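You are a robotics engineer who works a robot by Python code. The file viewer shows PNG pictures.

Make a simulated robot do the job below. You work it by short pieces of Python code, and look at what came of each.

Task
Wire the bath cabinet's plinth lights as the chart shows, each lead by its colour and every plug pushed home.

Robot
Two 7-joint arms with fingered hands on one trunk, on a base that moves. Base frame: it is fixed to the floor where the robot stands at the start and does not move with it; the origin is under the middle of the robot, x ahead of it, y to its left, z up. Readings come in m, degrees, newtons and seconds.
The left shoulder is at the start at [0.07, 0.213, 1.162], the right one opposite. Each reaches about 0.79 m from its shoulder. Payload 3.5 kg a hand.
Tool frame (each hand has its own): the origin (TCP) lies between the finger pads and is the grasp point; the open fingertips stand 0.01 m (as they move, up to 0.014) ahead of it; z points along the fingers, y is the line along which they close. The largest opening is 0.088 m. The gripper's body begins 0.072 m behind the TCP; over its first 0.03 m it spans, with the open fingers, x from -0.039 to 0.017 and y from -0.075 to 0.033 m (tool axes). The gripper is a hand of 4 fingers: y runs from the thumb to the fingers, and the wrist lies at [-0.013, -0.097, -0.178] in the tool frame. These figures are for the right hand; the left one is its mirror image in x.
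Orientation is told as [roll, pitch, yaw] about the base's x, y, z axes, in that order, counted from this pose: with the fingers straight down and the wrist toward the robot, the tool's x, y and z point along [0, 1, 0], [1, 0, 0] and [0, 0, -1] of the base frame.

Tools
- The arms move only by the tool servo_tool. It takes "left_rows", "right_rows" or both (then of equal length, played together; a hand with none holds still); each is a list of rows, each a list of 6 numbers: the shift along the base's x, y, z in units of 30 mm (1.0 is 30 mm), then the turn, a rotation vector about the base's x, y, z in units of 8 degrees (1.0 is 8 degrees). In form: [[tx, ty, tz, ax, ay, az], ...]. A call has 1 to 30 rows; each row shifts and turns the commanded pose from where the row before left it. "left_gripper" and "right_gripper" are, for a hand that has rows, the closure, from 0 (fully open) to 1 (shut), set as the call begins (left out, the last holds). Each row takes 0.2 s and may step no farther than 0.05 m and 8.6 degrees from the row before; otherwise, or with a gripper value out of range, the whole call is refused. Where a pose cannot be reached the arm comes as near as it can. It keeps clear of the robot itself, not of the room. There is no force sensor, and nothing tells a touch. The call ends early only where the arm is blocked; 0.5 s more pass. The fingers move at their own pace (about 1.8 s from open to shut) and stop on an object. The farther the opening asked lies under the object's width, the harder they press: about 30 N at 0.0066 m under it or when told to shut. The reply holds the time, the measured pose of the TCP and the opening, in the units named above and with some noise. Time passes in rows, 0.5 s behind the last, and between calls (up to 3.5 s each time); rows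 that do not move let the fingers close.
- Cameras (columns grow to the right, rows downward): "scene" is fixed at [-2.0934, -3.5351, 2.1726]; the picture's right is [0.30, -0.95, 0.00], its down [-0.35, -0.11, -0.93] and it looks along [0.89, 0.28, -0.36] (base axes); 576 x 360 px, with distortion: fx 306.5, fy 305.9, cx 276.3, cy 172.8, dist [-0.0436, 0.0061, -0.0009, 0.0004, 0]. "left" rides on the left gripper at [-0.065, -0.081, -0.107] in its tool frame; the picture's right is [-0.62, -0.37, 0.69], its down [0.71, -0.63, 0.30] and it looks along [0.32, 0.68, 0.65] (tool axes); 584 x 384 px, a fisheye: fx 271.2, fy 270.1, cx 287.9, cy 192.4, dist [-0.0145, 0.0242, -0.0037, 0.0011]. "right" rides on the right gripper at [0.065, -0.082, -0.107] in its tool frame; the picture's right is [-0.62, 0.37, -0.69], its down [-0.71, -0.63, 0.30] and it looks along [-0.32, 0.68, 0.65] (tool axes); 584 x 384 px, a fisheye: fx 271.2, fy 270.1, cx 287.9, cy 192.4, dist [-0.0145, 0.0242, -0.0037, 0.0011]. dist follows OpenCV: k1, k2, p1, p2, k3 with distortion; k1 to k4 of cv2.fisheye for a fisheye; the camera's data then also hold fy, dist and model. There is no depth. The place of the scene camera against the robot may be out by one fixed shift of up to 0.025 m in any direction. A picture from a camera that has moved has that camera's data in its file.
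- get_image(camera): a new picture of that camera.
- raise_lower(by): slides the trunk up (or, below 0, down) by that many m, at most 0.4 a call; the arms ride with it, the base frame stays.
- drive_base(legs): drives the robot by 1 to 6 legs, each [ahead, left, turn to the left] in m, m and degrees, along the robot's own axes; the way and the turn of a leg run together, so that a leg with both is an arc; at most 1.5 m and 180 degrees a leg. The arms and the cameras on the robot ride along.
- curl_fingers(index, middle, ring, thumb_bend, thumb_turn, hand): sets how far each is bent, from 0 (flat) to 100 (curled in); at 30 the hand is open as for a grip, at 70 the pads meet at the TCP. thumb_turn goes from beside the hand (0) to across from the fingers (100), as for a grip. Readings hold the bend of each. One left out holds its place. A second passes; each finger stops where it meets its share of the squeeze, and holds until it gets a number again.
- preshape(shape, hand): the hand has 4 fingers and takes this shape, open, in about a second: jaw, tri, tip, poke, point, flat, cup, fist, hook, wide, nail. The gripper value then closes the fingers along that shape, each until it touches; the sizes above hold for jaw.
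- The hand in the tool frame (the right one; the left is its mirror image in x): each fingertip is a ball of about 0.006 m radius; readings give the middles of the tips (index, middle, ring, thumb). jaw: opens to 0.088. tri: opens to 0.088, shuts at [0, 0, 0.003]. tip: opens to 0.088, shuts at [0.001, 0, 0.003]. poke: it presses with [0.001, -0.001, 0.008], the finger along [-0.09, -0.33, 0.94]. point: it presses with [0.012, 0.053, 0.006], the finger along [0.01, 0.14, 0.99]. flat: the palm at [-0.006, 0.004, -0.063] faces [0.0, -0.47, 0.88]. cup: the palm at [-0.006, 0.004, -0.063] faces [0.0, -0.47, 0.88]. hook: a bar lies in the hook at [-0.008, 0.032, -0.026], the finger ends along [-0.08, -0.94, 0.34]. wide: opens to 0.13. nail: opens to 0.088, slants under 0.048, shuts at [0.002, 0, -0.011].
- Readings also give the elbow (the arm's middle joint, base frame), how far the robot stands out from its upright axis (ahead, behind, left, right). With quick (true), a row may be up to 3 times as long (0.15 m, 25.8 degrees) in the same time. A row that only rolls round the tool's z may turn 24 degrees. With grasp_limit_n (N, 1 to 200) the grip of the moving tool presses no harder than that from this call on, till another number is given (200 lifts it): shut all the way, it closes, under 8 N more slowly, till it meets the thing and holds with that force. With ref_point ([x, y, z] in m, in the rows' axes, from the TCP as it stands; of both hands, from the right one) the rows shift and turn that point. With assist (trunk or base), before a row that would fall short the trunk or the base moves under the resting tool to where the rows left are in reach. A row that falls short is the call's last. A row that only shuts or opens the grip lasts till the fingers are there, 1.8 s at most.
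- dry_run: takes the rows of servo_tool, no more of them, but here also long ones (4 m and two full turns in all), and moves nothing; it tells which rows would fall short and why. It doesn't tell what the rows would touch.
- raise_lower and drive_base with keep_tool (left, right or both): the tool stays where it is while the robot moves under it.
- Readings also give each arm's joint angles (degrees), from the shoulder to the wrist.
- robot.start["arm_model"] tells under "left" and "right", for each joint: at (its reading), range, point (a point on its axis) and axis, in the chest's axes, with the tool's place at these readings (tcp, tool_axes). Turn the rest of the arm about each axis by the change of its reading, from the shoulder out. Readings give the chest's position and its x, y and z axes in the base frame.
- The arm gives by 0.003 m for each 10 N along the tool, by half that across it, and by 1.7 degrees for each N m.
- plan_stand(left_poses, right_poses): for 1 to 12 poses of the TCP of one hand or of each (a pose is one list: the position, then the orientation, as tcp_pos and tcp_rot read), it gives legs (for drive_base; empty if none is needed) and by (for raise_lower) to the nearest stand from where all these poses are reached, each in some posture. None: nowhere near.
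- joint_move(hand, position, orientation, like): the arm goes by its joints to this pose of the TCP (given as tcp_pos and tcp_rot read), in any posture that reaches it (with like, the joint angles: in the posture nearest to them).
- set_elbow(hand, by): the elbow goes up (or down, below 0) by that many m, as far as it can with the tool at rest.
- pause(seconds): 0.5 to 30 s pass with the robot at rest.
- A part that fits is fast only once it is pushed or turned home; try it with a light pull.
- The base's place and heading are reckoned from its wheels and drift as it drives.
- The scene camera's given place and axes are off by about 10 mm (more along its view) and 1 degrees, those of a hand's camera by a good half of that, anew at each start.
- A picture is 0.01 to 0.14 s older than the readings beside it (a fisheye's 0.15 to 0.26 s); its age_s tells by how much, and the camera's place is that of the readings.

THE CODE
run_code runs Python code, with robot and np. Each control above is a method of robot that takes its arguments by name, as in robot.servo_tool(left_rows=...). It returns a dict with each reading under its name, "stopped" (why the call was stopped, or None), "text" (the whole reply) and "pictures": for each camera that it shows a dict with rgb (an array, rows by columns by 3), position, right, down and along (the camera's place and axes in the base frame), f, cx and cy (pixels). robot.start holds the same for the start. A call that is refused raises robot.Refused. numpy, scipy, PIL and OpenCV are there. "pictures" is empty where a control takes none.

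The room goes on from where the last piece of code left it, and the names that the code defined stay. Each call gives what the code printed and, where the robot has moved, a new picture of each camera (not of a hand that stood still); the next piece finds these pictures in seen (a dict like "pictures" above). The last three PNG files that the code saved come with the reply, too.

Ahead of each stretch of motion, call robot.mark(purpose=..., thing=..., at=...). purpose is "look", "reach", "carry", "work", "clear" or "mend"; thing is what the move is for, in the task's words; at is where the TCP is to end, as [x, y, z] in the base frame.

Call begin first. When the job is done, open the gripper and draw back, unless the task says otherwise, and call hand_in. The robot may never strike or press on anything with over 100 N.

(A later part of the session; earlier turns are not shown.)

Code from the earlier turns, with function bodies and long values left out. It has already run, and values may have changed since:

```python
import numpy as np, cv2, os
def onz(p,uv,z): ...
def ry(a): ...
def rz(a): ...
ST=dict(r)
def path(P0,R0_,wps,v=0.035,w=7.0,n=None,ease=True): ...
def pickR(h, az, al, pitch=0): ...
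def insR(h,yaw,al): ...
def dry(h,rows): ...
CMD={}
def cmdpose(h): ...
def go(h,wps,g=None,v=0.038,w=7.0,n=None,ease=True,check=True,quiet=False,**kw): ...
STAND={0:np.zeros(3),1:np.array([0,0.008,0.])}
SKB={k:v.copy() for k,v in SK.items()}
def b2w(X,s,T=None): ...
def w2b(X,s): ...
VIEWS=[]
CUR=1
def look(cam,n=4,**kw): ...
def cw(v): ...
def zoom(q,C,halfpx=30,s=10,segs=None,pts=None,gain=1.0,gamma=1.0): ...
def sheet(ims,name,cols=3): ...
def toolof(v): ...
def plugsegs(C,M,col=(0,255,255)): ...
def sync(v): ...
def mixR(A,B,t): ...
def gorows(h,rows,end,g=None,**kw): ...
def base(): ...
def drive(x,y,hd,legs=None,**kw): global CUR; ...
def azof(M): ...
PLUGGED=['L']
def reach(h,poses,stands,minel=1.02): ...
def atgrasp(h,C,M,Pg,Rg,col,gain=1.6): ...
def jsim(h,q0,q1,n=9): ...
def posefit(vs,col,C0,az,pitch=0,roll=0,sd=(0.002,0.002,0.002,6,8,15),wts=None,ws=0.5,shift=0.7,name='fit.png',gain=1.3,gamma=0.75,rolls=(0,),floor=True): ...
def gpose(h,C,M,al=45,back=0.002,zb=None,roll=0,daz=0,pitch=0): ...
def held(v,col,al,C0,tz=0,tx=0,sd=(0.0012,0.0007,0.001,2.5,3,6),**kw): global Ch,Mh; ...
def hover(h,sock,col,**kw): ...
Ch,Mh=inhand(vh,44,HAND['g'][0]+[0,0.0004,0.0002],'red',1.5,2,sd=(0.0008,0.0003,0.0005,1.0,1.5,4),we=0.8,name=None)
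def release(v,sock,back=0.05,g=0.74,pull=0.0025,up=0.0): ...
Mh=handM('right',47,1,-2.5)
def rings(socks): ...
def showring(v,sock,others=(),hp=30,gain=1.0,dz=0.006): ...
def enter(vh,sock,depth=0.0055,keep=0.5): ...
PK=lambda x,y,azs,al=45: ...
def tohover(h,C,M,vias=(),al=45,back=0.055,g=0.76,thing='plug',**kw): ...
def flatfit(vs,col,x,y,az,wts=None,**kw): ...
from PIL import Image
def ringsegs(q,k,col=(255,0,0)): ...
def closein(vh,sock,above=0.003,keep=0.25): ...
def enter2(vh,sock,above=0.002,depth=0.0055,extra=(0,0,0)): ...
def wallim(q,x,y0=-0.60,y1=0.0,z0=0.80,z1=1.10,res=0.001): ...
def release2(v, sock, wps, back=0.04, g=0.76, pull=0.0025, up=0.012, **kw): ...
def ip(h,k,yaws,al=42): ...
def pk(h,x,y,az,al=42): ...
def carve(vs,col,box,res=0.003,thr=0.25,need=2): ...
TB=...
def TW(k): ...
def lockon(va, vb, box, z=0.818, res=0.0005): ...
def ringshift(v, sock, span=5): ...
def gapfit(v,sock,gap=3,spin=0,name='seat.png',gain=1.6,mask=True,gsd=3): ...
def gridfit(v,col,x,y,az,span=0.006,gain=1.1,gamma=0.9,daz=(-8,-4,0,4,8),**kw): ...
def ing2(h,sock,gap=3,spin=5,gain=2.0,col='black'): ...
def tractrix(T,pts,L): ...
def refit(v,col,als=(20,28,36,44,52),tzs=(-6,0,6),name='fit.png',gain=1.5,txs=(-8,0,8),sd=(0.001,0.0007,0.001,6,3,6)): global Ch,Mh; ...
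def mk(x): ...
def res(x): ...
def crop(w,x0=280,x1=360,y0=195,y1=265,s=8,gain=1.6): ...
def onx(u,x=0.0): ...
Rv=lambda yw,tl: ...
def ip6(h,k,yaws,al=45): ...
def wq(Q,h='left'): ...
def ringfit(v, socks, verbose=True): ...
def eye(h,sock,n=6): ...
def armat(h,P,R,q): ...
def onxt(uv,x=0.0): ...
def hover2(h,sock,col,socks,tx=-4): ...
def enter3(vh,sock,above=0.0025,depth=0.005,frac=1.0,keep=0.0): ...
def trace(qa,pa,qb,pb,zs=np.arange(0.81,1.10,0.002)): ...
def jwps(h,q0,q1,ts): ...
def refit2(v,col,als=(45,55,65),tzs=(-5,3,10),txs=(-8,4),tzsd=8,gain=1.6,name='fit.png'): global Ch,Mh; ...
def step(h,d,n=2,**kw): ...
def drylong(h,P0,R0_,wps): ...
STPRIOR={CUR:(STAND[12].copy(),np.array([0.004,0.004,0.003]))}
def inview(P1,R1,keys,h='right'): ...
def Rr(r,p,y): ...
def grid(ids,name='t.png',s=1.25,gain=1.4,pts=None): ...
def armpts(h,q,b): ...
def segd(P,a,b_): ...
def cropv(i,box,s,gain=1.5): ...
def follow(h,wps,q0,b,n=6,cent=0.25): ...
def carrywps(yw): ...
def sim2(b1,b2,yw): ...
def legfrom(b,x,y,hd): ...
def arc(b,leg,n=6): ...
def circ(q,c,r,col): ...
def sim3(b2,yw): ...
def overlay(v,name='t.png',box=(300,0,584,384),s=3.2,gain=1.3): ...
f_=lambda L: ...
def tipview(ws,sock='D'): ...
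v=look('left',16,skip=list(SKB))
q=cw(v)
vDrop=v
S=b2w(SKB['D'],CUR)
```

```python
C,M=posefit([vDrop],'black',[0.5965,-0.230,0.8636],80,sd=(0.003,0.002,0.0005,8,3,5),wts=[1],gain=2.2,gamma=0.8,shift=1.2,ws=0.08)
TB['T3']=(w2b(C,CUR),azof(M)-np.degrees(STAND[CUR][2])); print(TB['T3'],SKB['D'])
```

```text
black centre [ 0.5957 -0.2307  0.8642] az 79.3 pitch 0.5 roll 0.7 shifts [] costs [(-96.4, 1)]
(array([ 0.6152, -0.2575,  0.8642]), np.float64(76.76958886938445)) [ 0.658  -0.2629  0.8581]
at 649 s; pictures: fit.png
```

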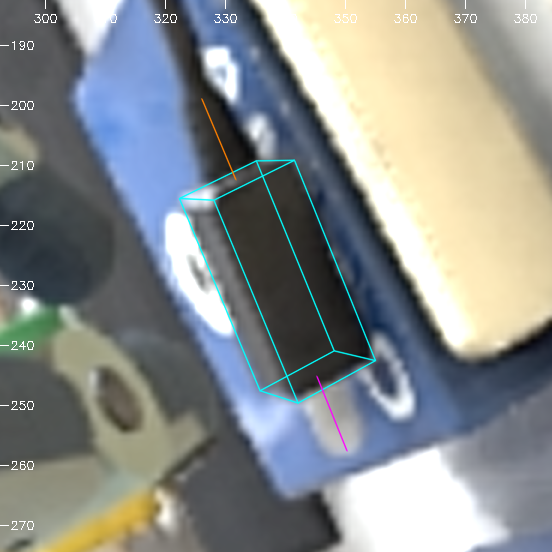

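```python
Cb,azb=TB['T3']; Sb=np.array(SKB['D'])
RgR=pickR('right',azb,41); PgR=Cb+[0,0,0.002]
insr=[(Sb+[0,0,0.025],insR('right',yw,41)) for yw in(45,60,75,90)]
stands=[(x,y,hd,1.273) for x in(0.08,0.02,-0.05) for y in(-0.15,-0.25,-0.35,-0.45) for hd in(0,20,40,55,72)]
sc,Q=reach('right',[(PgR,RgR)]+insr,stands,minel=1.05)
for b_,s_,q_ in zip(stands,sc,Q):
    if min(s_[0],s_[2])>24: print(b_,np.round(s_).astype(int),np.round(q_[0]),np.round(q_[2]))
```

```text
(0.08, -0.15, 0, 1.273) [50 42 46 39 32] [ 88.  29.  28.  94. -22.  30. -16.] [  86.   23.   39.   93.  -10.   48. -123.]
(0.08, -0.15, 20, 1.273) [38 38 36 29 26] [ 89.  55.  18. 106. -38.  35. -29.] [  94.   40.   17.  108.  -32.   58. -126.]
(0.08, -0.15, 40, 1.273) [32 28 27 16  9] [ 74.  86.  25. 112. -49.  28. -43.] [ 88.   8. -37. 117. -46.  82. -67.]
(0.08, -0.25, 0, 1.273) [53 33 34 36 37] [ 61.  31.  76.  91.  -2.  37. -40.] [  69.   17.   67.   85.   -1.   53. -138.]
(0.08, -0.25, 20, 1.273) [38 41 41 41 35] [ 94.  24.   8. 106. -31.  53.   2.] [ 93.  24.  31. 103.   9.  64. -90.]
(0.08, -0.25, 40, 1.273) [30 32 29 24 16] [ 82.  64.  16. 114. -54.  49. -35.] [ 99.  18.   5. 115.  36.  72. -30.]
(0.08, -0.25, 55, 1.273) [27 25 24 24 12] [126. 100. -27. 117. -55.  37. -51.] [ 93.  33. -24. 120. -56.  82. -97.]
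(0.08, -0.35, 20, 1.273) [45 37 47 44 44] [ 49.  40.  86.  99. -10.  52. -45.] [  69.   25.   69.   90.    7.   67. -125.]
(0.08, -0.35, 40, 1.273) [32 27 39 35 32] [ 66.  59.  51. 112. -33.  58. -33.] [ 86.  37.  46. 105.  41.  72. -68.]
(0.08, -0.35, 55, 1.273) [27 25 30 28 20] [ 49.  75.  55. 117. -55.  56. -45.] [ 90.  51.  35. 114.  52.  77. -47.]
(0.08, -0.45, 20, 1.273) [46 20 29 37 33] [ 50.  23.  90.  84.  -4.  56. -43.] [  67.    6.   76.   69.   17.   64. -120.]
(0.08, -0.45, 40, 1.273) [42 29 40 47 45] [ 87.  30.  38. 102.  17.  63.  31.] [  64.   35.   80.   91.   23.   75. -110.]
(0.08, -0.45, 55, 1.273) [33 22 35 37 36] [ 40.  65.  83. 111. -33.  65. -39.] [  59.   55.   83.  103.   24.   80. -103.]
(0.08, -0.45, 72, 1.273) [27 23 31 30 29] [ 71.  74.  27. 116. -57.  68. -26.] [ 56.  76.  79. 113.  33.  81. -81.]
(0.02, -0.15, 0, 1.273) [59 44 40 44 37] [ 66.  38.  72.  79.  -0.  18. -37.] [  86.   17.   39.   78.   -5.   37. -114.]
(0.02, -0.15, 20, 1.273) [49 49 48 41 30] [ 90.  51.  21.  95. -29.  28. -17.] [  94.   40.   22.   96.  -18.   48. -115.]
(0.02, -0.15, 40, 1.273) [42 37 38 27 24] [ 97.  80.   6. 102. -41.  26. -28.] [ 101.   42.  -18.  106.  -45.   59. -104.]
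(0.02, -0.15, 55, 1.273) [33 33 34 24 23] [ 72.  98.  20. 101. -51.  21. -30.] [ 78.  21. -48. 109. -46.  81. -51.]
(0.02, -0.15, 72, 1.273) [26 34 27 21 18] [ 85. 121.   3.  94. -54.  12. -28.] [  80.  117.   14.  105.  -54.   33. -145.]
(0.02, -0.25, 0, 1.273) [49 27 34 32 34] [ 54.  26.  92.  75.   7.  28. -49.] [  71.   11.   68.   69.    4.   41. -134.]
(0.02, -0.25, 20, 1.273) [50 49 52 51 39] [ 88.  38.  29.  94. -18.  39.  -7.] [  88.   29.   39.   91.    3.   53. -104.]
(0.02, -0.25, 40, 1.273) [39 43 39 39 27] [ 93.  60.   9. 105. -39.  43. -15.] [  90.   59.   29.  105.  -18.   60. -121.]
(0.02, -0.25, 55, 1.273) [36 35 33 29 23] [ 79.  89.  22. 108. -45.  36. -31.] [ 101.   74.    3.  111.  -41.   60. -130.]
(0.02, -0.25, 72, 1.273) [30 31 31 23 20] [ 84. 109.   6. 106. -54.  28. -31.] [ 79.  31. -25. 113.  37.  79.  16.]
(0.02, -0.35, 20, 1.273) [57 38 46 42 46] [ 57.  38.  84.  87.   0.  43. -35.] [  71.   23.   70.   77.   10.   55. -123.]
(0.02, -0.35, 40, 1.273) [42 40 48 45 42] [ 91.  47.  23. 102. -17.  52.   2.] [ 95.  31.  30.  96.  26.  59. -69.]
(0.02, -0.35, 55, 1.273) [36 37 38 37 28] [ 97.  48.  -9. 108. -39.  59.  10.] [101.  28.   1. 106.  31.  61. -33.]
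(0.02, -0.35, 72, 1.273) [33 36 32 33 24] [100. 104.   5. 111. -43.  42. -33.] [ 87.  19. -23. 112.  37.  63.  14.]
(0.02, -0.45, 20, 1.273) [43 16 25 34 34] [ 55.  20.  91.  71.   4.  45. -37.] [  69.    2.   73.   53.   17.   50. -120.]
(0.02, -0.45, 40, 1.273) [52 43 52 53 56] [88. 32. 35. 92.  9. 52. 23.] [  70.   34.   75.   80.   21.   63. -109.]
(0.02, -0.45, 55, 1.273) [41 34 47 45 47] [ 43.  68.  89. 103. -12.  56. -25.] [  68.   56.   73.   94.   21.   68. -103.]
(0.02, -0.45, 72, 1.273) [35 31 41 38 37] [ 77.  83.  34. 109. -29.  57. -11.] [101.  42.   5. 103.  41.  58. -28.]
(-0.05, -0.15, 0, 1.273) [35 28 33 29 18] [ 70.  25.  66.  55.   1.   4. -29.] [  72.   16.   65.   53.    2.   21. -135.]
(-0.05, -0.15, 20, 1.273) [59 56 59 49 41] [ 54.  59.  88.  79.  -1.  13. -39.] [  90.   38.   30.   79.  -10.   35. -111.]
(-0.05, -0.15, 40, 1.273) [56 51 52 38 33] [ 78.  81.  37.  88. -26.  16. -22.] [101.  37. -18.  92. -29.  50. -82.]
(-0.05, -0.15, 55, 1.273) [44 46 48 35 33] [ 68.  95.  32.  88. -40.  15. -18.] [ 84.  30. -45.  96. -36.  66. -47.]
(-0.05, -0.15, 72, 1.273) [31 47 37 30 26] [ 87. 116.   6.  81. -46.   7. -16.] [ 56.  33. -40.  95.  16.  78.  24.]
(-0.05, -0.25, 20, 1.273) [57 46 47 52 46] [ 62.  47.  79.  77.   0.  24. -32.] [  87.   24.   38.   72.    4.   38. -101.]
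(-0.05, -0.25, 40, 1.273) [53 57 53 50 37] [ 92.  61.  19.  91. -25.  32.  -7.] [  88.   58.   37.   91.   -7.   47. -115.]
(-0.05, -0.25, 55, 1.273) [48 48 46 40 33] [ 83.  89.  28.  96. -30.  28. -20.] [ 108.   70.    1.   98.  -21.   50. -110.]
(-0.05, -0.25, 72, 1.273) [41 43 45 38 33] [ 79. 105.  17.  93. -43.  23. -16.] [  22.   98.   76.   99.  -36.   46. -117.]
(-0.05, -0.35, 20, 1.273) [48 25 36 38 38] [76. 27. 55. 68.  2. 29. -7.] [  72.   17.   69.   56.   11.   40. -123.]
(-0.05, -0.35, 40, 1.273) [56 54 61 61 48] [ 90.  47.  26.  88. -11.  39.   7.] [ 88.  39.  39.  81.  13.  48. -93.]
(-0.05, -0.35, 55, 1.273) [49 51 51 51 39] [ 96.  32. -23.  95. -28.  52.  44.] [101.  29.  -7.  93.  13.  50. -46.]
(-0.05, -0.35, 72, 1.273) [46 48 45 47 36] [ 38.  94.  63.  98. -34.  37.  -9.] [ 110.   98.   15.   99.  -16.   51. -127.]
(-0.05, -0.45, 40, 1.273) [57 33 44 49 49] [ 60.  45.  83.  77.   5.  41. -20.] [  64.   33.   85.   64.   11.   51. -128.]
(-0.05, -0.45, 55, 1.273) [55 48 60 60 55] [88. 56. 31. 89. -3. 44. 12.] [  71.   55.   69.   80.   16.   55. -107.]
(-0.05, -0.45, 72, 1.273) [48 46 53 51 45] [104.  61. -11.  96. -19.  49.  29.] [101.  37. -10.  91.  21.  47. -34.]
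at 649 s; pictures: none, as the robot has not moved
```

```python
P0,R0_=CMD['left']; b=base(); print(w2b(np.array([b[0],b[1],0]),CUR),b)
for P1,R1 in [((0.40,-0.46,0.95),Rr(40,0,-70)),((0.38,-0.48,0.97),Rr(30,0,-70)),((0.36,-0.52,1.0),Rr(20,0,-75))]:
    w1=[((0.50,-0.28,0.92),mixR(R0_,R1,0.25)),(P1,R1)]; drylong('left',P0,R0_,w1); q1=np.array(ST['left_joint angles'],float)
    for P_,R_ in w1: q1=armat('left',np.array(P_),R_,q1)
    W=armpts('left',q1,[*b,1.273]); print('  radii tcp %.2f elbow %.2f wrist %.2f'%(np.hypot(*(np.array(P1)[:2]-b[:2])),np.hypot(*(W[3,:2]-b[:2])),np.hypot(*(W[5,:2]-b[:2]))))
```

```text
[-0.0347 -0.2747  0.    ] [ -0.0529  -0.2764 -70.8   ]
2 left hand would fall short: row 1, 2 (row 1: joint 5, 7 at its end (1 is at the shoulder); short by 0.006 m and 0.0 degrees; another posture of the arm reaches the last pose; with assist the robot looks for a place from which the rows are in reach)
q [  62.   96.   28.  133.  -81.   60. -169.] e 0.0069 elbow [ 0.44 -0.14  1.26] j5 [ 0.34 -0.2   1.07] wrist [ 0.36 -0.26  1.06] j7 [ 0.4  -0.27  1.03]
q [ 101.   24.  -17.  141.  -81.   95. -117.] e 0.0053 elbow [ 0.38 -0.48  1.3 ] j5 [ 0.32 -0.37  1.11] wrist [ 0.27 -0.41  1.09] j7 [ 0.31 -0.43  1.06]
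  radii tcp 0.49 elbow 0.48 wrist 0.35
2 left hand would fall short: row 2 (row 2: joint 5, 7 at its end (1 is at the shoulder); short by 0.204 m and 15.0 degrees; the last pose is in reach with the trunk moved by -0.7 m; with assist the robot looks for a place from which the rows are in reach)
q [  64.   97.   26.  133.  -81.   59. -169.] e 0.0000 elbow [ 0.44 -0.14  1.26] j5 [ 0.33 -0.19  1.07] wrist [ 0.36 -0.26  1.06] j7 [ 0.4  -0.27  1.03]
q [ 100.   57.   12.  141.  -81.   93. -155.] e 0.0949 elbow [ 0.46 -0.35  1.28] j5 [ 0.31 -0.37  1.11] wrist [ 0.29 -0.44  1.13] j7 [ 0.32 -0.46  1.09]
  radii tcp 0.48 elbow 0.52 wrist 0.38
2 left hand would fall short: row 2 (row 2: joint 4 at its end (1 is at the shoulder); short by 0.195 m and 17.0 degrees; the last pose is in reach with the trunk moved by -0.4 m; with assist the robot looks for a place from which the rows are in reach)
q [  52.  103.   41.  134.  -64.   56. -157.] e 0.0000 elbow [ 0.43 -0.12  1.28] j5 [ 0.35 -0.19  1.09] wrist [ 0.36 -0.26  1.07] j7 [ 0.4  -0.27  1.03]
q [  79.   61.   49.  141.  -81.   98. -169.] e 0.0311 elbow [ 0.46 -0.33  1.22] j5 [ 0.28 -0.41  1.11] wrist [ 0.27 -0.47  1.15] j7 [ 0.3  -0.49  1.11]
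  radii tcp 0.48 elbow 0.52 wrist 0.37
at 649 s; pictures: scene
```

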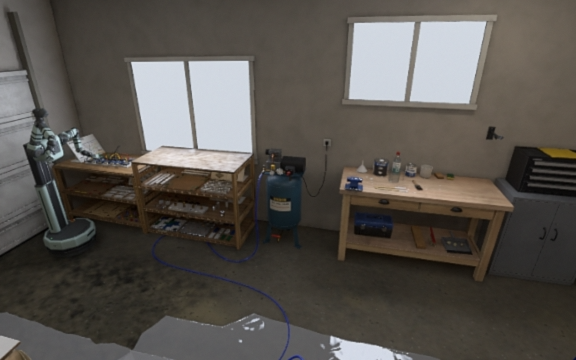

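```python
b0=base(); m1=(-0.15,-0.335,-48); e1=(-0.045,-0.37,35.2)
legs=[legfrom(b0,*m1),legfrom(m1,*e1)]; print(legs)
rel=lambda P:rz(-b0[2])@(np.array(P)-[b0[0],b0[1],0])
L,Le,Rr_=rel(ST['left_tcp_pos']),rel(ST['left_elbow']),rel(ST['right_tcp_pos'])
for bb in list(arc(b0,legs[0],4))+list(arc(m1,legs[1],8)):
    W=lambda X:np.round((rz(bb[2])@X+[bb[0],bb[1],0])[:2],2)
    print(np.round(bb,2),'left',W(L),'elbow',W(Le),'right',W(Rr_))
```

```text
[[0.0010182665632405355, -0.11415961490867198, 22.799999999999997], [0.11837689076686334, -0.025237263585283665, 83.2]]
[ -0.08  -0.29 -65.1 ] left [ 0.53 -0.19] elbow [ 0.39 -0.09] right [-0.35 -0.85]
[ -0.1  -0.3 -59.4] left [ 0.49 -0.14] elbow [ 0.34 -0.06] right [-0.31 -0.89]
[ -0.13  -0.32 -53.7 ] left [ 0.45 -0.1 ] elbow [ 0.29 -0.03] right [-0.28 -0.92]
[ -0.15  -0.34 -48.  ] left [ 0.41 -0.06] elbow [ 0.24 -0.01] right [-0.24 -0.95]
[ -0.14  -0.35 -37.6 ] left [0.35 0.02] elbow [0.19 0.04] right [-0.12 -0.97]
[ -0.13  -0.36 -27.2 ] left [0.29 0.1 ] elbow [0.12 0.08] right [ 0.01 -0.97]
[ -0.12  -0.37 -16.8 ] left [0.21 0.16] elbow [0.05 0.11] right [ 0.13 -0.94]
[-0.1  -0.37 -6.4 ] left [0.13 0.2 ] elbow [-0.03  0.13] right [ 0.24 -0.9 ]
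[-0.09 -0.38  4.  ] left [0.03 0.23] elbow [-0.1   0.13] right [ 0.34 -0.83]
[-0.07 -0.38 14.4 ] left [-0.06  0.24] elbow [-0.18  0.12] right [ 0.43 -0.74]
[-0.06 -0.37 24.8 ] left [-0.16  0.24] elbow [-0.25  0.09] right [ 0.51 -0.64]
[-0.05 -0.37 35.2 ] left [-0.25  0.21] elbow [-0.32  0.06] right [ 0.56 -0.53]
at 649 s; pictures: none, as the robot has not moved
```

```python
robot.mark(purpose='mend',thing='dropped black plug on LAMP D: bring the right hand round',at=[0.60,-0.27,0.866])
Told=STAND[CUR].copy(); hd0=base()[2]
r=drive(0,0,0,legs=legs)
b=base(); dth=-(106-(b[2]-hd0)); print(dth)
# the frame turns about the base with the heading's drift
bb=w2b(np.array([b[0],b[1],0]),CUR); T=np.array([0,0,Told[2]+np.radians(dth)]); d=np.array([b[0],b[1],0])-b2w(bb,CUR,T); STAND[CUR]=T+[d[0],d[1],0]
print(CUR,STAND[CUR],b2w(SKB['D'],CUR),TW('T3'))
```

```text
stopped None
left_tcp_pos [-0.2358, 0.2205, 0.8946]
left_tcp_rot [48.4, 4.5, 48.7]
right_tcp_pos [0.5573, -0.5468, 1.2503]
right_tcp_rot [-49.9, 8.3, 9.3]
robot x, y, heading [-0.0375, -0.3695, 33.7]
chest position [-0.0418, -0.3657, 1.2733]
-1.5
16 [-0.0143  0.0117  0.0176] [ 0.6419 -0.252   0.8581] (array([ 0.5991, -0.2474,  0.8642]), np.float64(77.77788517713336))
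at 654 s; pictures: scene, right, left
```

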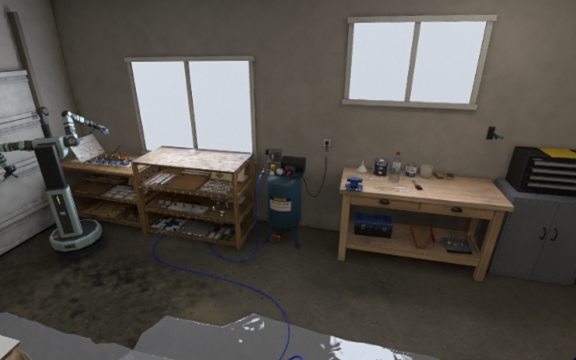

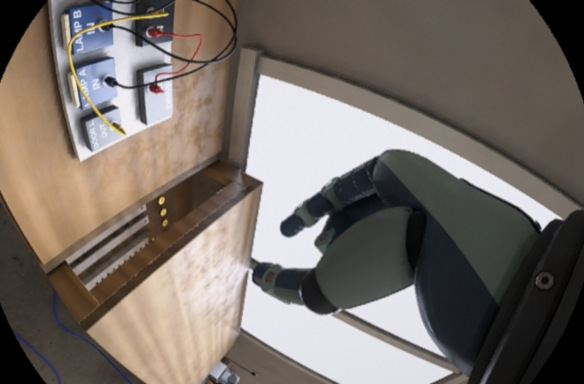

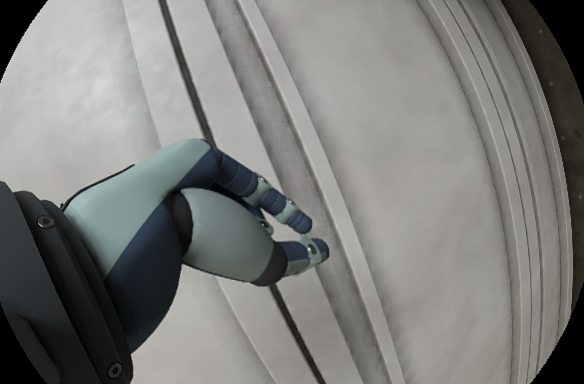

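```python
v=look('right',10,skip=list(SKB)); vR=v; overlay(v,box=(30,0,260,180),s=6,gain=1.1)
q=cw(v); print(q['position'])
Tp,azT=TW('T3'); RgR=pickR('right',azT,41); Pv=Tp-RgR[:,2]*0.05+[-0.01,0,0.07]
q0=np.array(ST['right_joint angles'],float); qm=armat('right',Pv,RgR,np.array([110,45,20,95,-15,35,0.])); jsim('right',q0,qm,7)
```

```text
right 0 []
[ 0.4624 -0.4395  1.2806]
q [112.  45.  24. 109.   5.  43.  12.] e 0.0000 elbow [ 0.43 -0.56  1.33] j5 [ 0.46 -0.42  1.16] wrist [ 0.46 -0.38  1.1 ] j7 [ 0.5  -0.36  1.06]
  tcp [ 0.561 -0.553  1.252] rpy [-50.   8.   9.] wrist [ 0.46 -0.44  1.39] j5 [ 0.41 -0.41  1.42] elbow [ 0.22 -0.41  1.54]
  tcp [ 0.584 -0.489  1.159] rpy [-38.   8.  18.] wrist [ 0.48 -0.42  1.32] j5 [ 0.43 -0.4   1.37] elbow [ 0.28 -0.42  1.52]
  tcp [ 0.582 -0.423  1.078] rpy [-24.   5.  22.] wrist [ 0.49 -0.4   1.25] j5 [ 0.45 -0.39  1.31] elbow [ 0.33 -0.44  1.5 ]
  tcp [ 0.569 -0.361  1.019] rpy [-7.  2. 21.] wrist [ 0.48 -0.38  1.2 ] j5 [ 0.45 -0.39  1.27] elbow [ 0.37 -0.46  1.46]
  tcp [ 0.558 -0.31   0.985] rpy [ 9. -1. 14.] wrist [ 0.47 -0.38  1.16] j5 [ 0.46 -0.39  1.23] elbow [ 0.4  -0.49  1.42]
  tcp [ 0.561 -0.281  0.972] rpy [26. -2.  3.] wrist [ 0.46 -0.37  1.12] j5 [ 0.46 -0.4   1.19] elbow [ 0.42 -0.52  1.37]
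  tcp [ 0.582 -0.279  0.972] rpy [ 41.  -0. -12.] wrist [ 0.46 -0.38  1.1 ] j5 [ 0.46 -0.42  1.16] elbow [ 0.43 -0.56  1.33]
at 654 s; pictures: t.png
```

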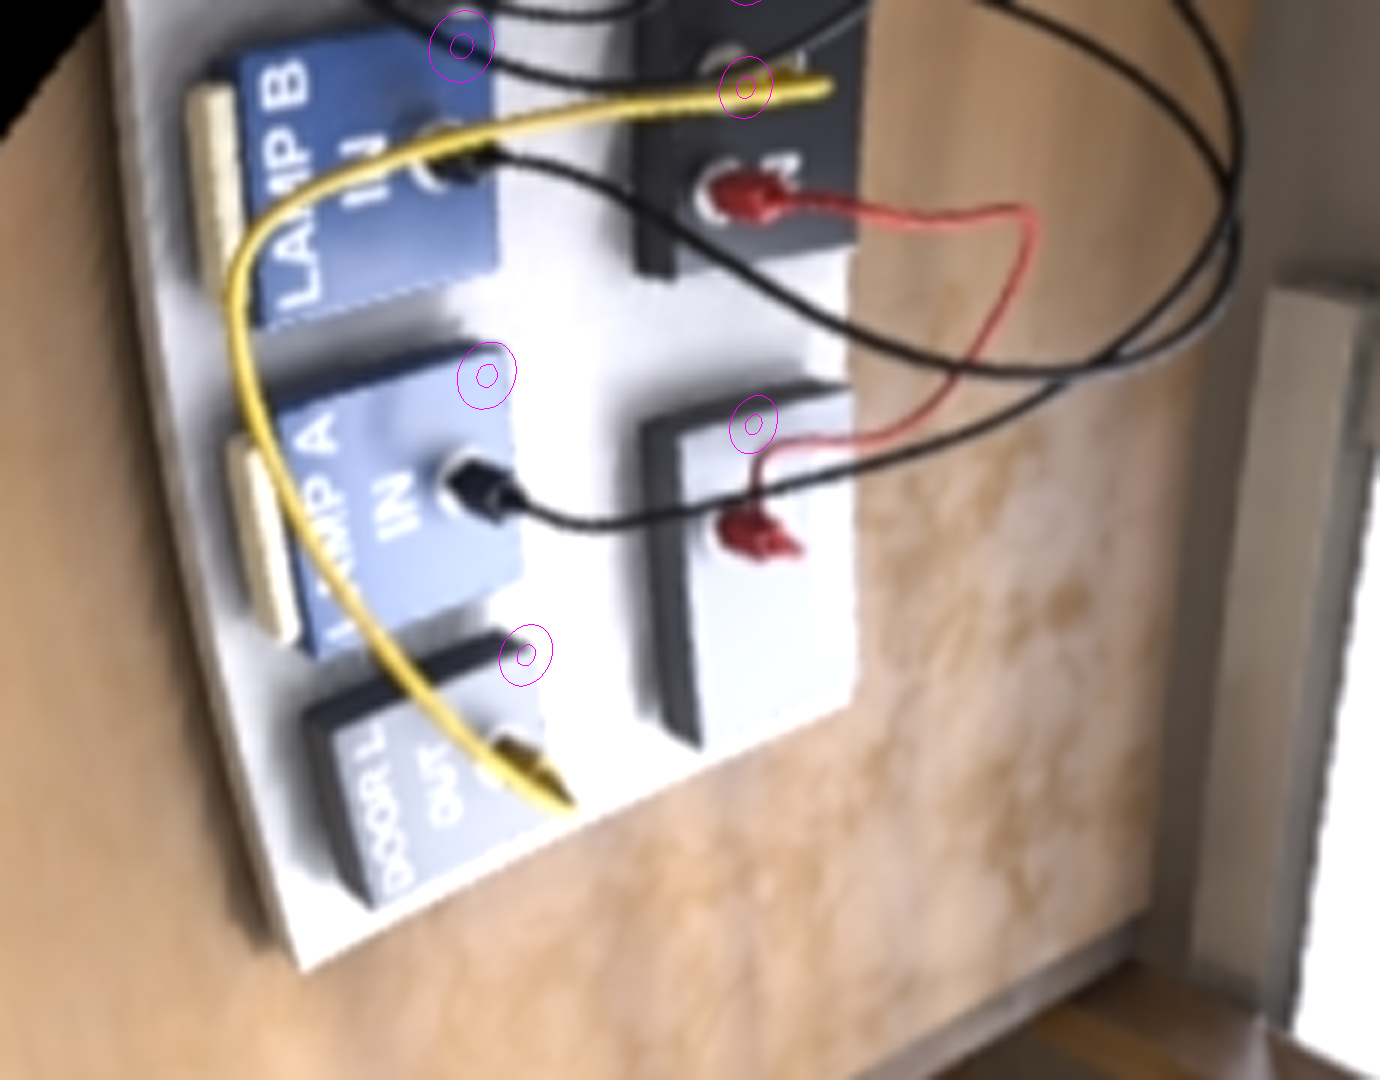

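```python
from scipy.optimize import least_squares
obs={'B':(438,157),'A':(468,485),'DOORL':(507,757),'IN':(727,193),'DRIVER':(735,527),'L':(730,75)}
X={k:onz(q,(30+u/6-0.5,w/6-0.5),0.858) for k,(u,w) in obs.items()}
f=lambda T:np.concatenate([(b2w(SKB[k],CUR,T)-X[k])[:2] for k in X])
s=least_squares(f,STAND[CUR]); STAND[CUR]=s.x; print(s.x*[1000,1000,57.3],np.round(f(s.x)*1000,1))
Tp,azT=TW('T3'); print(Tp,azT,b2w(SKB['D'],CUR)); RgR=pickR('right',azT,41)
Pv=Tp-RgR[:,2]*0.04+[-0.008,0,0.06]
P0,R0_=cmdpose('right')
wp=[((0.575,-0.49,1.16),Rr(-36,8,16)),((0.57,-0.42,1.08),Rr(-20,5,19)),((0.565,-0.36,1.02),Rr(0,2,14)),((0.57,-0.32,0.98),Rr(22,0,1)),(Pv,RgR)]
rows=path(P0,R0_,wp,0.035,7.5); print(len(rows)); print(dry('right',rows)); drylong('right',P0,R0_,wp+[(Tp,RgR)]); inview(Pv,RgR,[Tp,'D','E','COUT'])
```

```text
[-15.5829 -17.8078  -0.6443] [ 1.7 -0.5  0.5  0.5  0.6  0.3 -0.8  0.1 -1.1  0.7 -0.9 -1.2]
[ 0.6008 -0.2744  0.8642] 76.12533538693883 [ 0.6435 -0.2802  0.8581]
18
every row is in reach
6 every row is in reach
[ 0.5  -0.3   1.08] [('', 244, 279, 0.24), ('D', 261, 244, 0.26), ('E', 172, 231, 0.28), ('COUT', 339, 253, 0.27)]
at 654 s; pictures: scene
```

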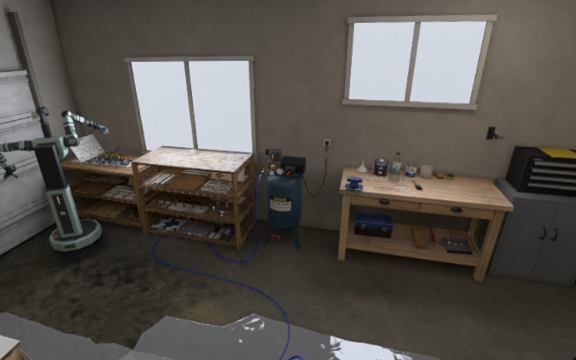

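```python
qa,qb=cw(vR),cw(vDrop)
B3=[(326,200),(318,180),(305,145),(280,115),(250,95),(225,87),(205,89),(190,96),(178,106),(171,122),(169,142)]
pa=[(30+u/6-0.5,w/6-0.5) for u,w in[(370,2),(430,35),(520,72),(620,90),(780,52),(860,4)]]
trace(qa,pa,qb,B3,zs=np.arange(0.86,1.1,0.001))
Pv=Tp-RgR[:,2]*0.04+[-0.006,-0.015,0.05]; inview(Pv,RgR,[Tp,'D','E','COUT'])
for nm,p in dict(knuckle=(0.0,0.035,-0.07),ring=(-0.039,0.02,-0.06),ringtip=(-0.021,-0.005,-0.05),palm=(-0.039,0.033,-0.10),back=(-0.03,-0.04,-0.15)).items(): print(nm,np.round(Tp+RgR@np.array(p),3))
print(np.round(b2w(SKB['COUT'],CUR),3),np.round(b2w(SKB['CIN'],CUR),3))
```

```text
(91.16666666666666, -0.16666666666666669) [ 0.624 -0.429  0.885] 0.1
(101.16666666666667, 5.333333333333333) [ 0.626 -0.438  0.916] 0.2
(116.16666666666667, 11.5) [ 0.643 -0.447  0.928] 0.4
(132.83333333333331, 14.5) [ 0.662 -0.452  0.94 ] 0.3
(159.5, 8.166666666666666) [ 0.693 -0.444  0.957] 0.6
(172.83333333333334, 0.16666666666666663) [ 0.708 -0.432  0.965] 12.9
[ 0.5  -0.32  1.07] [('', 226, 272, 0.23), ('D', 245, 237, 0.25), ('E', 156, 223, 0.28), ('COUT', 327, 247, 0.26)]
knuckle [ 0.624 -0.327  0.917]
ring [ 0.604 -0.346  0.884]
ringtip [ 0.584 -0.32   0.888]
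palm [ 0.61  -0.375  0.914]
back [ 0.533 -0.382  0.958]
[ 0.649 -0.357  0.858] [ 0.652 -0.393  0.858]
at 654 s; pictures: none, as the robot has not moved
```

```python
wp=wp[:3]+[((0.57,-0.335,0.975),Rr(22,0,1)),(Pv,RgR)]
robot.mark(purpose='mend',thing='dropped black plug on LAMP D: pinch it again',at=list(map(float,Tp+[0,0,0.002])))
r=go('right',wp,g=0.76,v=0.033,w=7.5); print(ST['right_elbow'])
```

```text
right 18 rows; stopped None pos [ 0.5893 -0.3159  0.9433] err mm [ 0.8 -1.  -1.1] rot err [-0.1  0.   0.2] w 0.022 q [113.8, 35.3, 3.7, 106.9, -11.6, 43.0, 18.3] chest z 1.2727
[0.4242, -0.5195, 1.344]
at 659 s; pictures: scene, right
```

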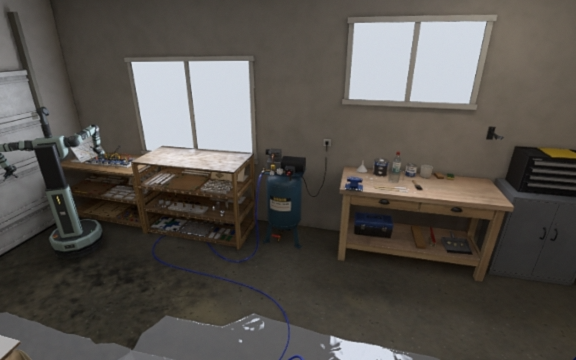

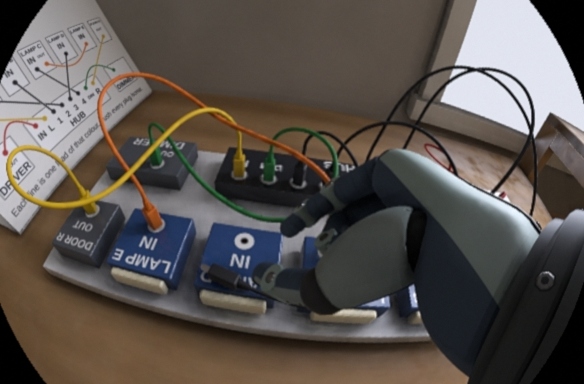

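```python
STPRIOR[CUR]=(STAND[CUR].copy(),np.array([0.003,0.003,0.004]))
v=look('right',12,skip=PLUGGED); vA=v; overlay(v,box=(110,150,400,384),s=4.5,gain=1.3)
```

```text
right 1 ['D']
at 659 s; pictures: t.png
```

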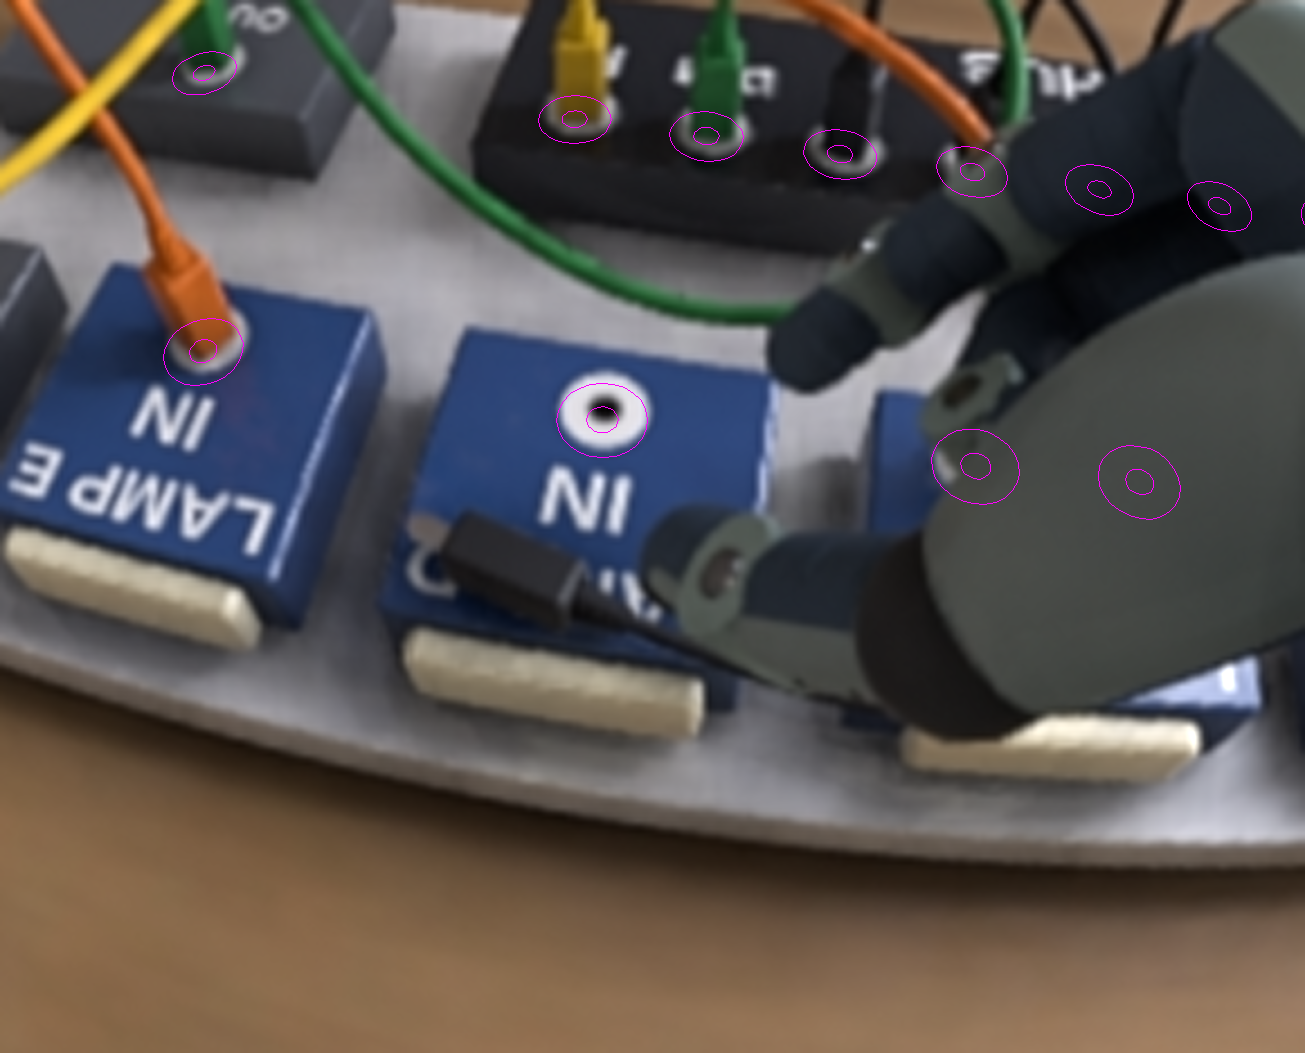

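```python
q=cw(v); obs={'D':(603.5,410),'E':(208,341),'R':(581,113),'DIM':(711,130),'4':(845,150),'DIMMER':(210,65)}
X={k:onz(q,(110+u/4.5-0.5,150+w/4.5-0.5),0.8581) for k,(u,w) in obs.items()}
f=lambda T:np.concatenate([(b2w(SKB[k],CUR,T)-X[k])[:2] for k in X])
s=least_squares(f,STAND[CUR]); STAND[CUR]=s.x; print(s.x*[1000,1000,57.3],np.round(f(s.x)*1000,1))
v['obs']={}; v['e']=v['e']*0
for it in range(3):
    ringfit(v,list(obs)); STAND[CUR][:2]-=v['e'][:2]; v['e'][:2]=0
ringfit(v,list(obs)); print(STAND[CUR]*[1000,1000,57.3]); STPRIOR[CUR]=(STAND[CUR].copy(),np.array([0.0004,0.0004,0.001]))
Tp,azT=TW('T3')
C,M=posefit([vA,vDrop],'black',Tp,azT,sd=(0.002,0.002,0.001,4,3,4),wts=[1,0.7],gain=2.2,gamma=0.8,shift=0.7,ws=0.08)
print(C-b2w(SKB['D'],CUR))
```

```text
[-14.125  -17.9888  -1.1422] [-0.1 -0.2  0.2  0.1 -0.1  0.3 -0.3  0.   0.2  0.4  0.  -0.5]
ringfit [ 0.1  0.  -0.4] [0.   0.   0.11] camera at [ 0.508  -0.3185  1.0648]
ringfit [ 0.   0.  -0.4] [0.   0.01 0.11] camera at [ 0.5079 -0.3185  1.0648]
ringfit [-0.  -0.  -0.4] [0.   0.01 0.11] camera at [ 0.5079 -0.3186  1.0648]
ringfit [-0.   0.  -0.4] [0.   0.   0.11] camera at [ 0.5079 -0.3185  1.0648]
[-14.2437 -18.0188  -1.1422]
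black centre [ 0.6022 -0.2738  0.8647] az 78.1 pitch -0.2 roll 2.0 shifts [ 0.  -0.1] costs [(-135.6, 2)]
[-0.0435  0.0063  0.0066]
at 659 s; pictures: fit.png
```

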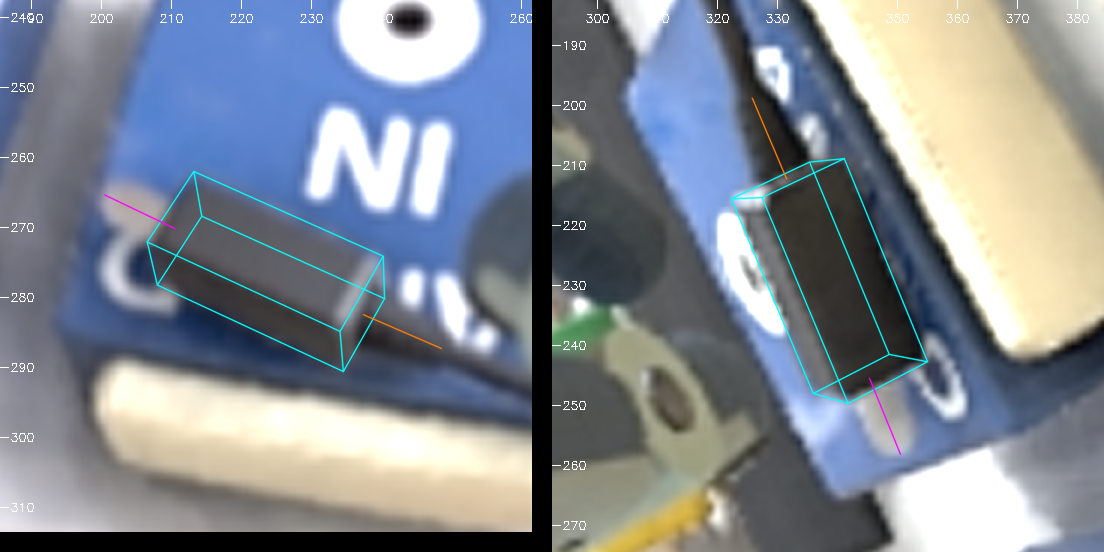

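```python
Pg,Rg=gpose('right',C,M,41,0.002,zb=0.8645); Pg=Pg+[0.001,0,0]; print(Pg)
sync(v); r=go('right',[(Pg-Rg[:,2]*0.022+[0,0,0.018],Rg),(Pg-Rg[:,2]*0.006+[0,0,0.006],Rg),(Pg,Rg)],g=0.76,n=7); print(ST['right_elbow'])
```

```text
[ 0.6028 -0.2782  0.8664]
right 7 rows; stopped None pos [ 0.6013 -0.2784  0.8681] err mm [-1.5 -0.2  1.7] rot err [-0.1  0.2  0. ] w 0.022 q [95.7, 28.6, 11.3, 89.0, -11.7, 41.2, 22.5] chest z 1.2727
[0.4254, -0.4724, 1.2696]
at 660 s; pictures: scene, right
```

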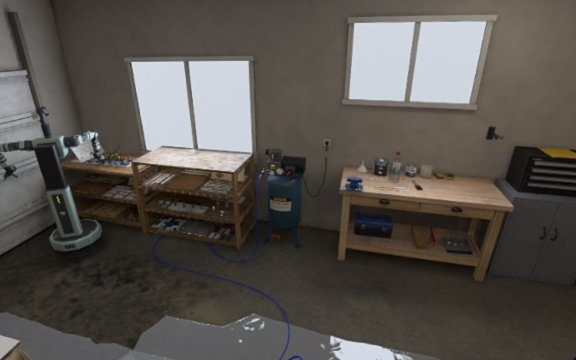

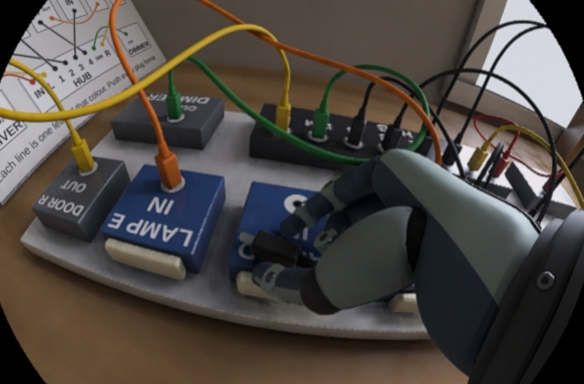

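```python
dfix=atgrasp('right',C,M,Pg,Rg,'black',gain=2.2); v=VIEWS[-1]
ringfit(v,['D','E','R','DIM','DIMMER']); Pt,Rt=toolof(v); ft=np.array(ST['right_fingertips'])
print('hand by rings - Pg',np.round((Pt-Pg)*1000,1)); print('balls in plug frame',np.round((M.T@(Pt+Rt@ft[0]-C))*1000,1),np.round((M.T@(Pt+Rt@ft[3]-C))*1000,1))
```

```text
right 0 []
hand is off by (readings) mm [-0.8 -0.4  2. ] | plug seen along/across/az [-1.  -0.   0.9] -> fix [-0.2 -1.  -2. ]
ringfit [-0.1  1.2 -0.3] [ 0.08 -0.05  0.1 ] camera at [ 0.5215 -0.2819  0.9901]
hand by rings - Pg [-0.1  0.9  2.1]
balls in plug frame [ -1.4 -17.3   2.3] [-1.3 15.8  1.9]
at 660 s; pictures: t.png
```

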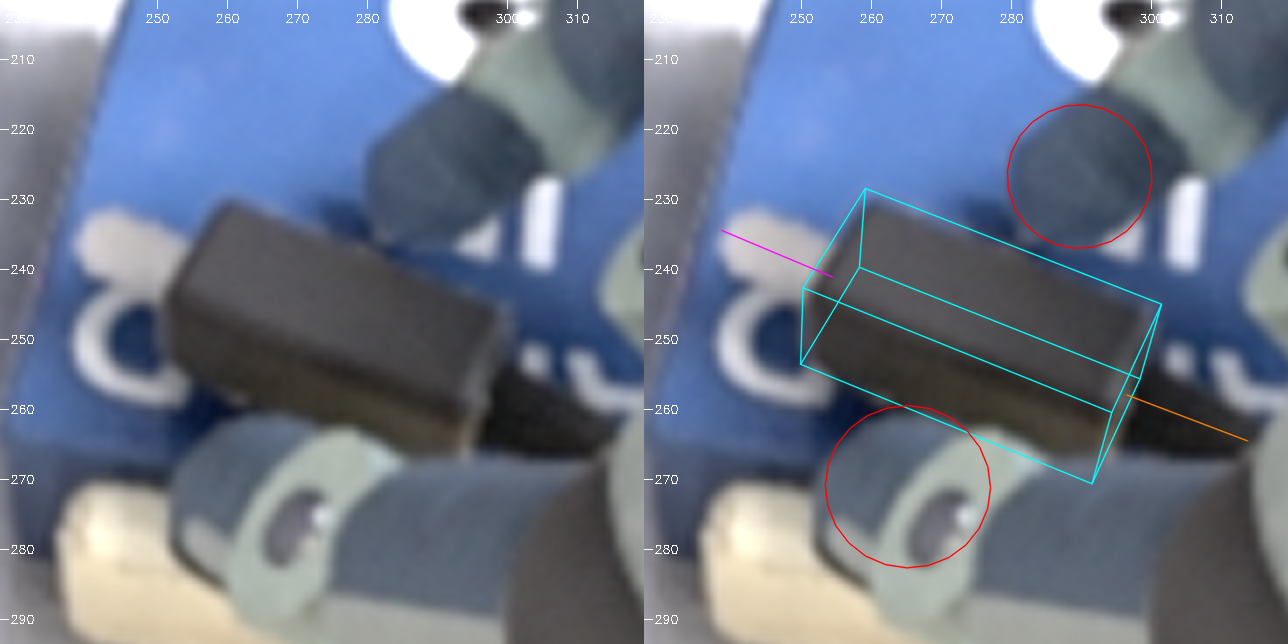

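```python
r=step('right',(0.2,-1.3,-2.6),n=1)
```

```text
right 1 rows; stopped None pos [ 0.6019 -0.2787  0.8674] err [-1.1  0.8  3.6] w 0.0221 q [95.3, 28.5, 11.2, 88.5, -12.3, 41.5, 22.4] chest z 1.2744
at 661 s; pictures: scene
```

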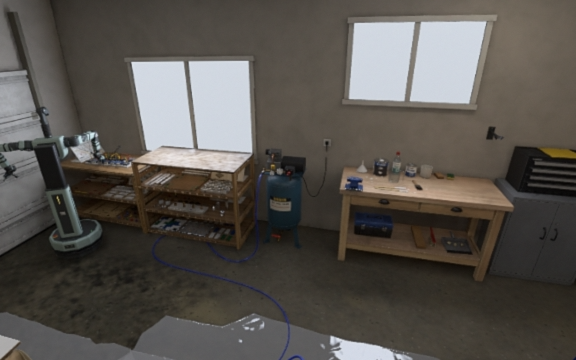

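```python
v=look('right',8,skip=list(SKB)); ringfit(v,['D','E','R','DIM','DIMMER']); Pt,Rt=toolof(v); ft=np.array(ST['right_fingertips'])
print('hand by rings - Pg',np.round((Pt-Pg)*1000,1)); print('balls in plug frame',np.round((M.T@(Pt+Rt@ft[0]-C))*1000,1),np.round((M.T@(Pt+Rt@ft[3]-C))*1000,1))
q=cw(v); sheet([zoom(q,C,40,8,segs=sg,gain=2.0,gamma=0.8) for sg in(None,plugsegs(C,M))],'t.png'); vB=v
```

```text
right 0 []
ringfit [0.4 1.1 0.1] [ 0.02 -0.01  0.17] camera at [ 0.521  -0.2822  0.9889]
hand by rings - Pg [0.2 0.7 1.3]
balls in plug frame [ -1.8 -16.9   1.3] [-1.4 15.5  1.1]
at 661 s; pictures: t.png
```

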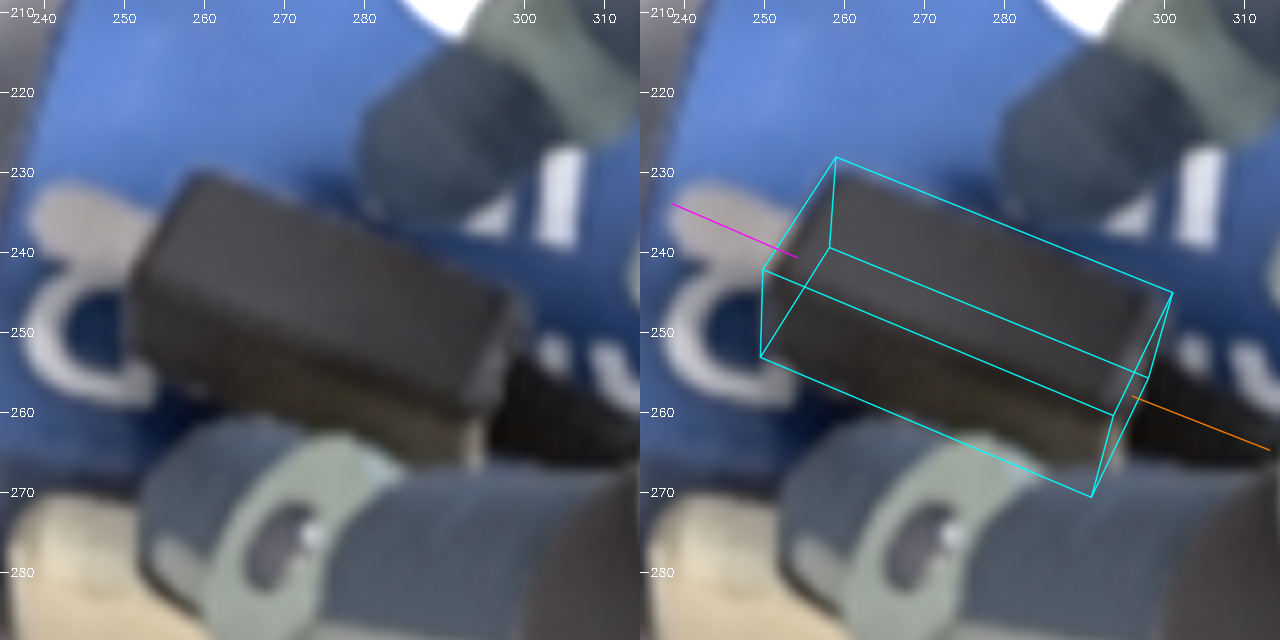

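```python
r=step('right',(0,-0.6,-1.5),n=1)
r=gorows('right',[[0.]*6]*3,CMD['right'],g=1.0,grasp_limit_n=14)
```

```text
right 1 rows; stopped None pos [ 0.6021 -0.2787  0.8671] err [-0.9  1.4  4.8] w 0.0226 q [95.1, 28.5, 11.1, 88.4, -12.7, 41.8, 22.3] chest z 1.2743
right 3 rows; stopped None pos [ 0.6041 -0.2791  0.8679] err [1.1 1.  5.6] w 0.0044 q [95.0, 28.5, 11.2, 88.2, -12.6, 41.7, 22.4] chest z 1.2729
at 663 s; pictures: scene, right
```

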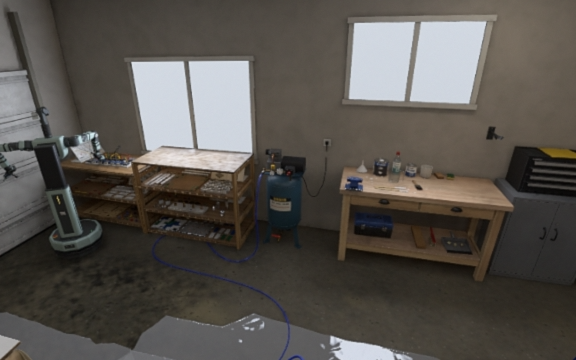

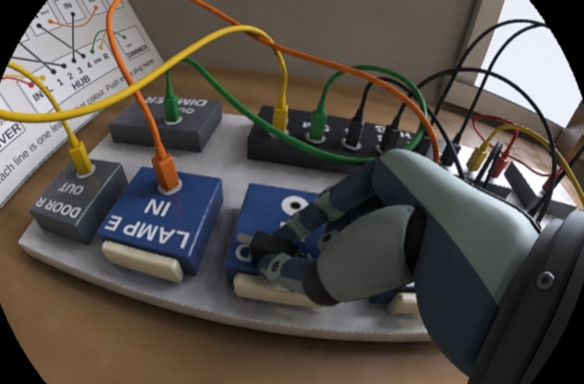

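```python
v=look('right',12,skip=list(SKB)); ringfit(v,['D','E','R','DIM','DIMMER']); Pt,Rt=toolof(v); ft=np.array(ST['right_fingertips']); print(ft[[0,3]],ST['right_width'])
print('balls in old plug frame',np.round((M.T@(Pt+Rt@ft[0]-C))*1000,1),np.round((M.T@(Pt+Rt@ft[3]-C))*1000,1))
C0=Rt.T@(C-[0,0,0.0005]-Pt); C0[1]=(ft[0,1]+ft[3,1])/2; print(C0)
held(v,'black',41,C0,0,0,sd=(0.001,0.0008,0.0005,2,3,3),gain=2.2); vC=v
print('plug centre',Pt+Rt@Ch,'axis',Rt@Mh[:,0])
```

```text
right 0 []
ringfit [-0.8  0.6 -0.3] [ 0.1  -0.03  0.1 ] camera at [ 0.5213 -0.2834  0.9884]
[[ 0.0015  0.0079  0.0043]
 [-0.0002 -0.0108  0.0018]] 0.0044
balls in old plug frame [ -0.2 -11.    1.5] [-3.1  7.7  1.4]
[ 0.0006 -0.0014  0.0056]
in hand: d(mm) [-0.3 -0.1  0.1] alpha,tz,tx [42.1 -1.5 -0.5] tip [ 0.017  -0.0021  0.0205]
pinch on the plug: along -1.5, side 1.5, up 1.9 mm
plug centre [ 0.6037 -0.2745  0.8641] axis [ 0.1862  0.9824 -0.0129]
at 663 s; pictures: fit.png
```

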